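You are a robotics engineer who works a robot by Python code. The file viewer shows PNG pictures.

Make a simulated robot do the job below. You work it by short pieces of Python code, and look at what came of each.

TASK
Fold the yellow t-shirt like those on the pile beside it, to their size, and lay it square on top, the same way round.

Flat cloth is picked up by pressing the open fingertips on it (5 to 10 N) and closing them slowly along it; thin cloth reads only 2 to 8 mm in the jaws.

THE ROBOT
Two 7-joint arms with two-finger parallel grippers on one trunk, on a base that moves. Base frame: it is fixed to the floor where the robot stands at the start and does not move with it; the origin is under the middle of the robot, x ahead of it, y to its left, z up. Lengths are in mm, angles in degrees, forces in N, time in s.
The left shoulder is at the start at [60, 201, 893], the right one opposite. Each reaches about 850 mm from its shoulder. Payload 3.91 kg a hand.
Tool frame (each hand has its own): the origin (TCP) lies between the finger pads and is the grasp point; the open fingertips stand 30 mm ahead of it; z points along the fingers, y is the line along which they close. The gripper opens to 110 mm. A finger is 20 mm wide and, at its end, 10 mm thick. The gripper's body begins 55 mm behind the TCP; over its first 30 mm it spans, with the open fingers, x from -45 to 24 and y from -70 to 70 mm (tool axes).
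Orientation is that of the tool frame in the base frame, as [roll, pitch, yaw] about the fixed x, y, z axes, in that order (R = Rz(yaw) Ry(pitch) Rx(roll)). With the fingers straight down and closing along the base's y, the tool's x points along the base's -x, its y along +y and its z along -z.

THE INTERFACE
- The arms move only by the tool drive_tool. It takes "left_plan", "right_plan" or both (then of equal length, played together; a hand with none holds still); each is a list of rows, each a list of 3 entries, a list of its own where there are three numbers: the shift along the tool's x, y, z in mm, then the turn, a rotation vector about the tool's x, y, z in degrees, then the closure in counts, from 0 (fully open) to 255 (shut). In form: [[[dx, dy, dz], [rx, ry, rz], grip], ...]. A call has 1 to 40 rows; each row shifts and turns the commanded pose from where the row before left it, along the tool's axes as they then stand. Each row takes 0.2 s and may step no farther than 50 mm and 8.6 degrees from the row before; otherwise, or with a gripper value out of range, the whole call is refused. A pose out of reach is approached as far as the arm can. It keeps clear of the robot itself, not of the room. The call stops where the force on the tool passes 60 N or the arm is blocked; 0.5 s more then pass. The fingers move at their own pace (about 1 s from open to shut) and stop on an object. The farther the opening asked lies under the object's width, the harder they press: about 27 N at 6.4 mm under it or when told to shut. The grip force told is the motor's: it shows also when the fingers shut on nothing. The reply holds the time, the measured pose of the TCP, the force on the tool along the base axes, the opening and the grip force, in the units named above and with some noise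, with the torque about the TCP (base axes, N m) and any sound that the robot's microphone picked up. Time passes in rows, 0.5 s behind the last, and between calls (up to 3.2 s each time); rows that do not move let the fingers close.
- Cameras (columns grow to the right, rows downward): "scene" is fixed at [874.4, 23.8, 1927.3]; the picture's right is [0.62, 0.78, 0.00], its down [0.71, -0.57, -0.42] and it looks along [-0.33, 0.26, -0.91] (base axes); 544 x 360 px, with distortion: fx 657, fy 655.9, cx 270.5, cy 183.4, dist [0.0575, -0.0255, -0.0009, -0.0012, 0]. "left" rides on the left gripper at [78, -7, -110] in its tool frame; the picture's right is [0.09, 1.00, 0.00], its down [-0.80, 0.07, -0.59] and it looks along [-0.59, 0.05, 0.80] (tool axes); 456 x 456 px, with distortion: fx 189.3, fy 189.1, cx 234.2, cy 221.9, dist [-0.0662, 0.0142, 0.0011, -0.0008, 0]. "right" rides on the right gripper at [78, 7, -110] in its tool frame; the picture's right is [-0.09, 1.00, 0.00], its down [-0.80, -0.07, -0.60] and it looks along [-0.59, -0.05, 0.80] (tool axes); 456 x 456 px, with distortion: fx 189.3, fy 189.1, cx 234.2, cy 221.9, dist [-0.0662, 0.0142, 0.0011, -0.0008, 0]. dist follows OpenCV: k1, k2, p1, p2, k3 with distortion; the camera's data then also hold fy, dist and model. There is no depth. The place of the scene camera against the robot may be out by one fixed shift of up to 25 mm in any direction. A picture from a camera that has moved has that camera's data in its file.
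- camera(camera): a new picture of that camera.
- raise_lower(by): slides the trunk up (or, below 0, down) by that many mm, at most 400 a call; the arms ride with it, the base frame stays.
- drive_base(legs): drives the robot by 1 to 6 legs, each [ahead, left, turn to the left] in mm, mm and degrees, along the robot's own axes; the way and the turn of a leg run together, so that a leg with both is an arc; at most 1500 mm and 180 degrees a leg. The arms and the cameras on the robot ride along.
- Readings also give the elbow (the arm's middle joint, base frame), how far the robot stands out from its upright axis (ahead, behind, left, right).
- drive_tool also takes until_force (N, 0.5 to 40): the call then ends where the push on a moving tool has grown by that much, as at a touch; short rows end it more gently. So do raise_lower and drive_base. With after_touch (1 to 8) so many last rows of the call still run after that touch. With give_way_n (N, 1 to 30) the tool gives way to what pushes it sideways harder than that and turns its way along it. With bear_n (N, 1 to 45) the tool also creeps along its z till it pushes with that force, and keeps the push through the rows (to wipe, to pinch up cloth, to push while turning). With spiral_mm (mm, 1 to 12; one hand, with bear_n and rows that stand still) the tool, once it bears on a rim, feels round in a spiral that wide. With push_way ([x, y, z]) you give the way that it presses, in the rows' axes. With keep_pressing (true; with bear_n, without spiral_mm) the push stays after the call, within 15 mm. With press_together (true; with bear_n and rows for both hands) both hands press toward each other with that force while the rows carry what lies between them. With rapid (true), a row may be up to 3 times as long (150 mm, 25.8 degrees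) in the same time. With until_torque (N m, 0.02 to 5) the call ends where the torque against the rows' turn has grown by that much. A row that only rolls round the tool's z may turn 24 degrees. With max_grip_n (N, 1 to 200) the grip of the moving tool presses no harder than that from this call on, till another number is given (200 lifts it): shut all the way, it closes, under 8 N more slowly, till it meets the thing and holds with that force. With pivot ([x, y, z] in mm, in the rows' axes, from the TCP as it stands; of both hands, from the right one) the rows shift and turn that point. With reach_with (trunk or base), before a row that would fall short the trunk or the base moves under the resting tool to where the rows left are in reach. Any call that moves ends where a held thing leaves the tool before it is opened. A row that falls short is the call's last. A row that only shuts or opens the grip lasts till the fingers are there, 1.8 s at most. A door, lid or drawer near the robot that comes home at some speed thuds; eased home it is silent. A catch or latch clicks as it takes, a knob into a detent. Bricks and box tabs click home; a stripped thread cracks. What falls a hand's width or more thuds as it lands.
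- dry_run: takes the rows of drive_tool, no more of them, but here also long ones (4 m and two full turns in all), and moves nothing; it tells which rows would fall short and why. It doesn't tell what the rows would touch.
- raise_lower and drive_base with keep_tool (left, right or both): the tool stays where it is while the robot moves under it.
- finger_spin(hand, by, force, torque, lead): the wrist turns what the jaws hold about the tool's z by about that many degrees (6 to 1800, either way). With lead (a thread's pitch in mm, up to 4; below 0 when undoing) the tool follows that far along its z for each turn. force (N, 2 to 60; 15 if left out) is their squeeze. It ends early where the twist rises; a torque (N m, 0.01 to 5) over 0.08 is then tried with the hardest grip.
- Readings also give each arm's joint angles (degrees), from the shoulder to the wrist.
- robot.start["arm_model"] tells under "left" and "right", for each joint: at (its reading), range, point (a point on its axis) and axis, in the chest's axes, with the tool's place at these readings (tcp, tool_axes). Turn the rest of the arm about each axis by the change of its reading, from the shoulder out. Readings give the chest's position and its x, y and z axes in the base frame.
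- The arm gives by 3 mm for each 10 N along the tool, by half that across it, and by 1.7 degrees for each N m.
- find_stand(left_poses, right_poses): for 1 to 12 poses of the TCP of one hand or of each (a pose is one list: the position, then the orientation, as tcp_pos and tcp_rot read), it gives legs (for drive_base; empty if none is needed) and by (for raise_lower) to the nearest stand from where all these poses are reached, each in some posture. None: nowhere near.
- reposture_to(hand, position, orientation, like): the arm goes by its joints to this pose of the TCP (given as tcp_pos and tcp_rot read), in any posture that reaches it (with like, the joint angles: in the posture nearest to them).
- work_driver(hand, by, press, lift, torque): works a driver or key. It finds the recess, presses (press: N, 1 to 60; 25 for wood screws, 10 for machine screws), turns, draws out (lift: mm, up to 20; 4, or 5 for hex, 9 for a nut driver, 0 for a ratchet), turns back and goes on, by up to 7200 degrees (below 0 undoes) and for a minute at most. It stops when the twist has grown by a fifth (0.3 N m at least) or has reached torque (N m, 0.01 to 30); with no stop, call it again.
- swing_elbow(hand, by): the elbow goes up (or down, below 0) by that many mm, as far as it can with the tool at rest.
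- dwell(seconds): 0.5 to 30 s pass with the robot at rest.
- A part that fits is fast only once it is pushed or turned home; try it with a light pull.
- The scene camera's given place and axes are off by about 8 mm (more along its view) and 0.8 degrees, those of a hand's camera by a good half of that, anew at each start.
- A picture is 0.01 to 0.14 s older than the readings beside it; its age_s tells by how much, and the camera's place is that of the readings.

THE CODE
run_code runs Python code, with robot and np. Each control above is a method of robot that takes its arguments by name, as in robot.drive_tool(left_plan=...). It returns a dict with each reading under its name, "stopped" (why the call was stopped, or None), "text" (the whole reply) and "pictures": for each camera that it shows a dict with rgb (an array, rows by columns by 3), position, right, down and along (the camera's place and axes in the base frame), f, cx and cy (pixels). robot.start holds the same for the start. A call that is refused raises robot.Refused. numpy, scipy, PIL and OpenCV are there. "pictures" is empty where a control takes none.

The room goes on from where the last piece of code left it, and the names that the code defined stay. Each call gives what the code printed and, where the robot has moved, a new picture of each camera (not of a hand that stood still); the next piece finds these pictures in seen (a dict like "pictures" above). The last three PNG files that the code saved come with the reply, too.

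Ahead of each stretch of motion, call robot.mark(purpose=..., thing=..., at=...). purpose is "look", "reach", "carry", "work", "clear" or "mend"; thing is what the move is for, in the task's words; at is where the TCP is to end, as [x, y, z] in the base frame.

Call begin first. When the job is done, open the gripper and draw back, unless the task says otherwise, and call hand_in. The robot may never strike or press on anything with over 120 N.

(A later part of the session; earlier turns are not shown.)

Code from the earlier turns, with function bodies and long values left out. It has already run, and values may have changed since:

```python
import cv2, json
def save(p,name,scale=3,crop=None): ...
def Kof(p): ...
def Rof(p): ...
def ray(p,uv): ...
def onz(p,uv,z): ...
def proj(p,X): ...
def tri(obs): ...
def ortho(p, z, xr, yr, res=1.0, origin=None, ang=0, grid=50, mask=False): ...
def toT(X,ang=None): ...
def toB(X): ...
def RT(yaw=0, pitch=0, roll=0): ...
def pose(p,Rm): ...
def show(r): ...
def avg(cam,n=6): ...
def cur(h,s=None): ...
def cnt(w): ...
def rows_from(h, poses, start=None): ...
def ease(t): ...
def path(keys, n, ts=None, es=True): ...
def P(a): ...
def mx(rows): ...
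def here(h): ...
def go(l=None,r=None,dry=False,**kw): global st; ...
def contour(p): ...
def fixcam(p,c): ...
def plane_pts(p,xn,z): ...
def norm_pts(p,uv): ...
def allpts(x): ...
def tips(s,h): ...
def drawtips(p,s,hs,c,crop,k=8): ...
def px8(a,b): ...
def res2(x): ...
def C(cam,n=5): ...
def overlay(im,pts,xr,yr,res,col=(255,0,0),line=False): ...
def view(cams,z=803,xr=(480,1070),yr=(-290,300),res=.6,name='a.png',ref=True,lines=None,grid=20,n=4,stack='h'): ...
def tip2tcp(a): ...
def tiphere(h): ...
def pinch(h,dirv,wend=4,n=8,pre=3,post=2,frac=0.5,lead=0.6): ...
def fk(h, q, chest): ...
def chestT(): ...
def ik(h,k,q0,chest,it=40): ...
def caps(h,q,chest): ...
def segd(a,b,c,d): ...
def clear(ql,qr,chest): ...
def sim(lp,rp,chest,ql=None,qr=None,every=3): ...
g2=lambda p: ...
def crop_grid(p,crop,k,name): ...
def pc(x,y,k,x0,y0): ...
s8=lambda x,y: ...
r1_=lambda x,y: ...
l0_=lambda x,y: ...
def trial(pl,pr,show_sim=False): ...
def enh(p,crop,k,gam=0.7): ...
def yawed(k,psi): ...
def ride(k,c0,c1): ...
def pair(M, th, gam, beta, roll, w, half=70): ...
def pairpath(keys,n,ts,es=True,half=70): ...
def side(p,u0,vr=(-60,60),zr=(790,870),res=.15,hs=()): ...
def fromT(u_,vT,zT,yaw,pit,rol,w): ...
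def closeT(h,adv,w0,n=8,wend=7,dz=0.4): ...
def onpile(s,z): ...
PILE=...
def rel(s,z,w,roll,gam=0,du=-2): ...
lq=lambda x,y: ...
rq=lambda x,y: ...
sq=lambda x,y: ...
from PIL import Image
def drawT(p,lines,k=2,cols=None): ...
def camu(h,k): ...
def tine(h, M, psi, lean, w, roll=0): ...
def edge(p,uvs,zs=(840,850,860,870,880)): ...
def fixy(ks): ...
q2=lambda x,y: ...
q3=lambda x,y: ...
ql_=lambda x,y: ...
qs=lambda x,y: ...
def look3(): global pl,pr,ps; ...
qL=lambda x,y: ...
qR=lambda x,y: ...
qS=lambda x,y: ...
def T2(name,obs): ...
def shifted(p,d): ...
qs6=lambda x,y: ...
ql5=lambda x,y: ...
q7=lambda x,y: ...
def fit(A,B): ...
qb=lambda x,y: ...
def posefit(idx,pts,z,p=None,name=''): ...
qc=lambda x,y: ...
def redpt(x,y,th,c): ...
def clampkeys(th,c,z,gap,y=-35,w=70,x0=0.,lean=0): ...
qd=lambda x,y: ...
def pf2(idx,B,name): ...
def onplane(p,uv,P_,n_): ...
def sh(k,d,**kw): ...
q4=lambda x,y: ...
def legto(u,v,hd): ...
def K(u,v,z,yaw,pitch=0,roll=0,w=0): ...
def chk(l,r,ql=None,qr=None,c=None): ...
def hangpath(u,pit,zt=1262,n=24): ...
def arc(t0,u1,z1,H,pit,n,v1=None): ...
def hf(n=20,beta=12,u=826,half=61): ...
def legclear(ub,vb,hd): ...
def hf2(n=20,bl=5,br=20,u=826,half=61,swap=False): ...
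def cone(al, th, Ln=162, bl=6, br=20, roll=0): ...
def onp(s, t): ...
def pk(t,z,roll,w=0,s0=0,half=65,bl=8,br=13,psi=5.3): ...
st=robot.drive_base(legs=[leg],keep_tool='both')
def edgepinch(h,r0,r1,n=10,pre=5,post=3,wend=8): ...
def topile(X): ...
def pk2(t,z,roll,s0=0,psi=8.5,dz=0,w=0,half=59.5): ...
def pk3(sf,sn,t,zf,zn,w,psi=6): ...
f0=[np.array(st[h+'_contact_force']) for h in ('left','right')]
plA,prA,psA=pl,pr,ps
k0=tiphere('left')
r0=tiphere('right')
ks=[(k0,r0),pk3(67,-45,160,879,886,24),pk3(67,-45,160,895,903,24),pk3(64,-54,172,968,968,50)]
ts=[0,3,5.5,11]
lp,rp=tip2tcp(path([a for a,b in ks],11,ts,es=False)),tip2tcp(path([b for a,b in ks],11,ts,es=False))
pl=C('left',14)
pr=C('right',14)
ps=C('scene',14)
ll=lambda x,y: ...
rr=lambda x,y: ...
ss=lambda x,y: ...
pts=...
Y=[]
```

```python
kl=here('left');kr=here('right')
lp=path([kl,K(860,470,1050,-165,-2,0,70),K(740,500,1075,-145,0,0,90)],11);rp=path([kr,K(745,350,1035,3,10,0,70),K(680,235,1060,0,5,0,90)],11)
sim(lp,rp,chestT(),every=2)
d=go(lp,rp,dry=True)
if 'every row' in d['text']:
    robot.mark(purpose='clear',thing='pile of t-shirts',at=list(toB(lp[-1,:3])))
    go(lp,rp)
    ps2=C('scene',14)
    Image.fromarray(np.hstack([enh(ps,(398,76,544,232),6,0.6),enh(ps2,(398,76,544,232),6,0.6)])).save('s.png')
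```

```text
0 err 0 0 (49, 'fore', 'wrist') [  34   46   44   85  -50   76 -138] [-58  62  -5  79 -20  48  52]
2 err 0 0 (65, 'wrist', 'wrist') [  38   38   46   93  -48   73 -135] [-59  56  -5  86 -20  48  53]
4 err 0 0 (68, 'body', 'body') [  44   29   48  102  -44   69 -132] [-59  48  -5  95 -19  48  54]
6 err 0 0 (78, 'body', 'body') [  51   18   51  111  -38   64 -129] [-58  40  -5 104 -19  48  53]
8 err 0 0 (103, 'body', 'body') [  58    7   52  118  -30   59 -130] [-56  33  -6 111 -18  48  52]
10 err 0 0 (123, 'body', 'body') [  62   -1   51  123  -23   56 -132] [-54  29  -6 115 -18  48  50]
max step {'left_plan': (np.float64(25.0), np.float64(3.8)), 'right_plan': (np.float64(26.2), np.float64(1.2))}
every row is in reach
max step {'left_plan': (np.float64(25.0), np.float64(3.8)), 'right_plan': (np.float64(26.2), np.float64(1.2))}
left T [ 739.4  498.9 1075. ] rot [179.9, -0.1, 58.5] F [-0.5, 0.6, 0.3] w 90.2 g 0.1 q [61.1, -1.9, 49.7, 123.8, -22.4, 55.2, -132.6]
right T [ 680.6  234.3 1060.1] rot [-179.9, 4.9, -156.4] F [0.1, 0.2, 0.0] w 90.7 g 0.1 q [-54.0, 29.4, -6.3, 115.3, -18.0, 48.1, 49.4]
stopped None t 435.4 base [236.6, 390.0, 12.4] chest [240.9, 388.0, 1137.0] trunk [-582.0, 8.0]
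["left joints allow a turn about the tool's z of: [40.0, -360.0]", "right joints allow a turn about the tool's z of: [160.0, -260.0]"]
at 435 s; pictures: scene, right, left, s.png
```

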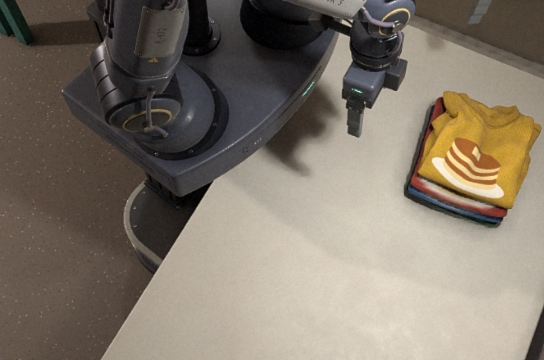

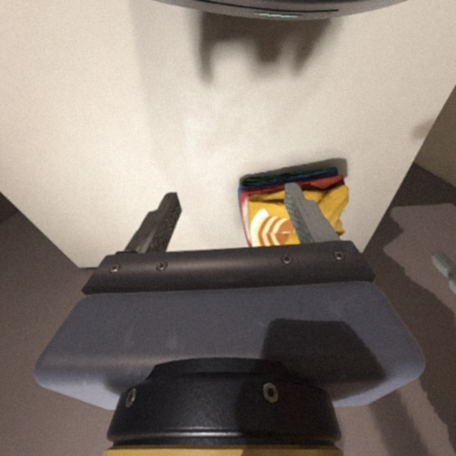

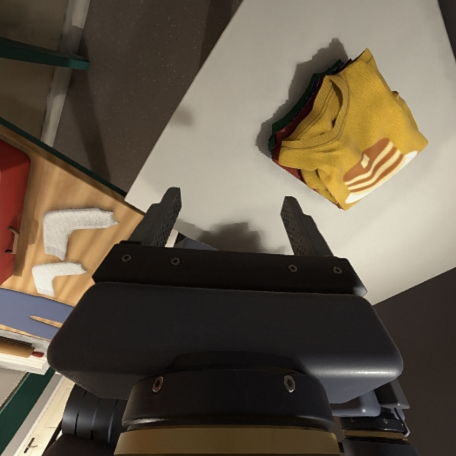

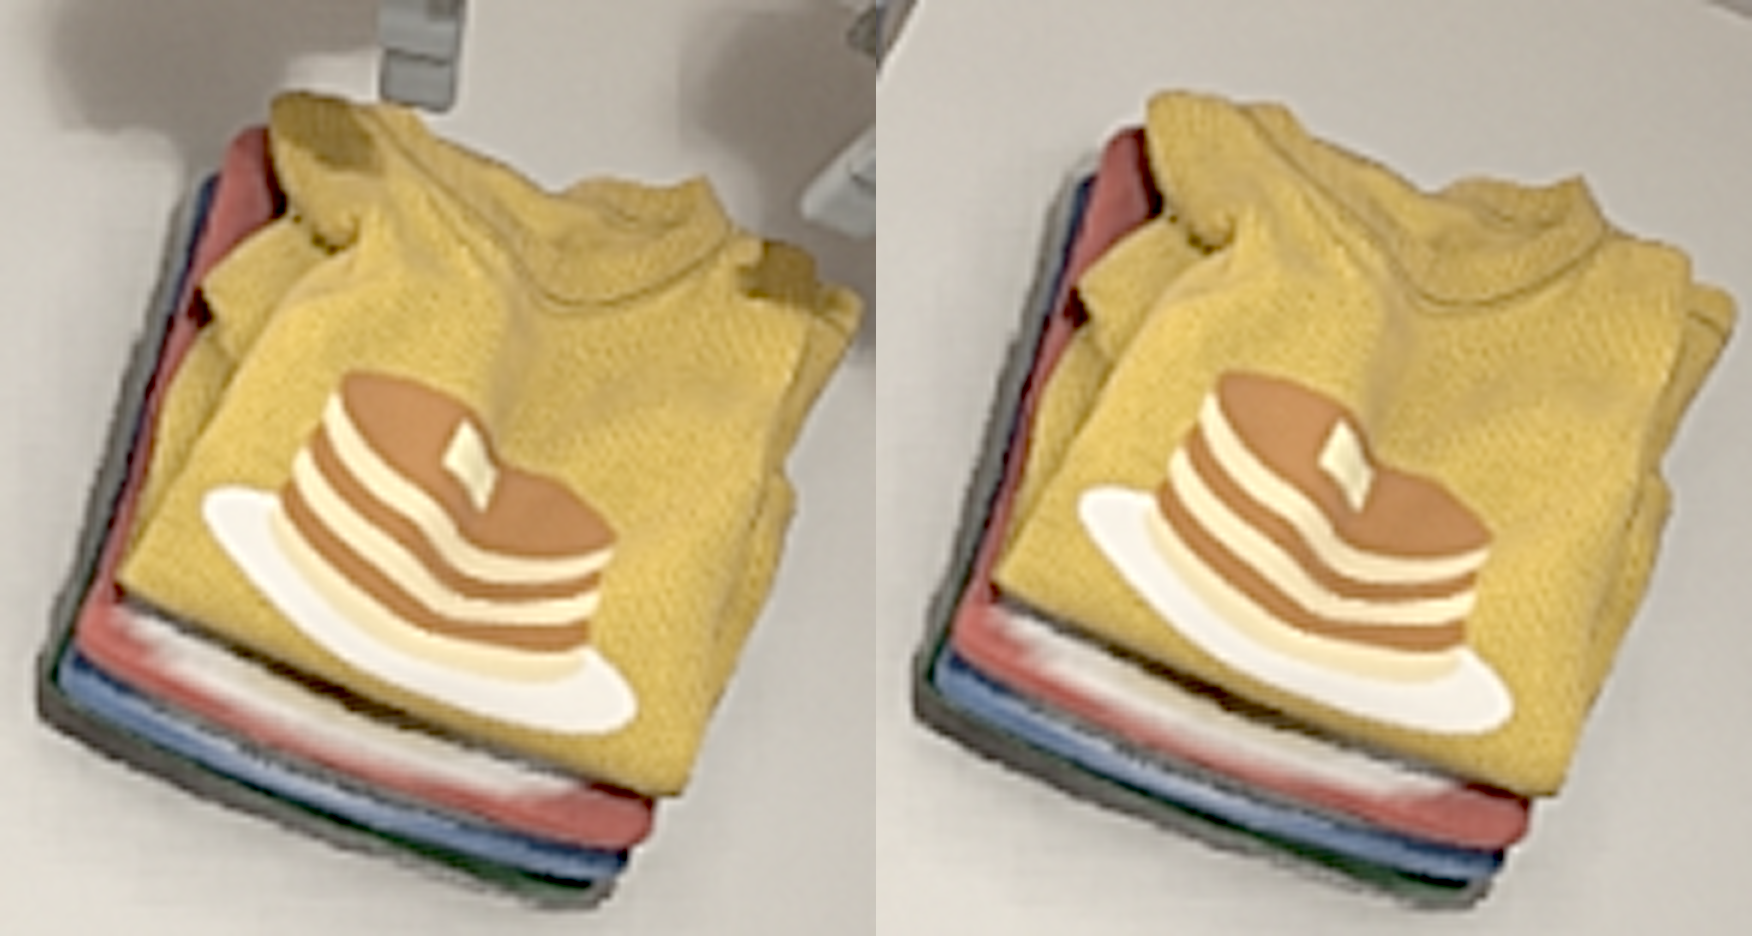

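Request:
hand_in()

```text
Handed in.
```

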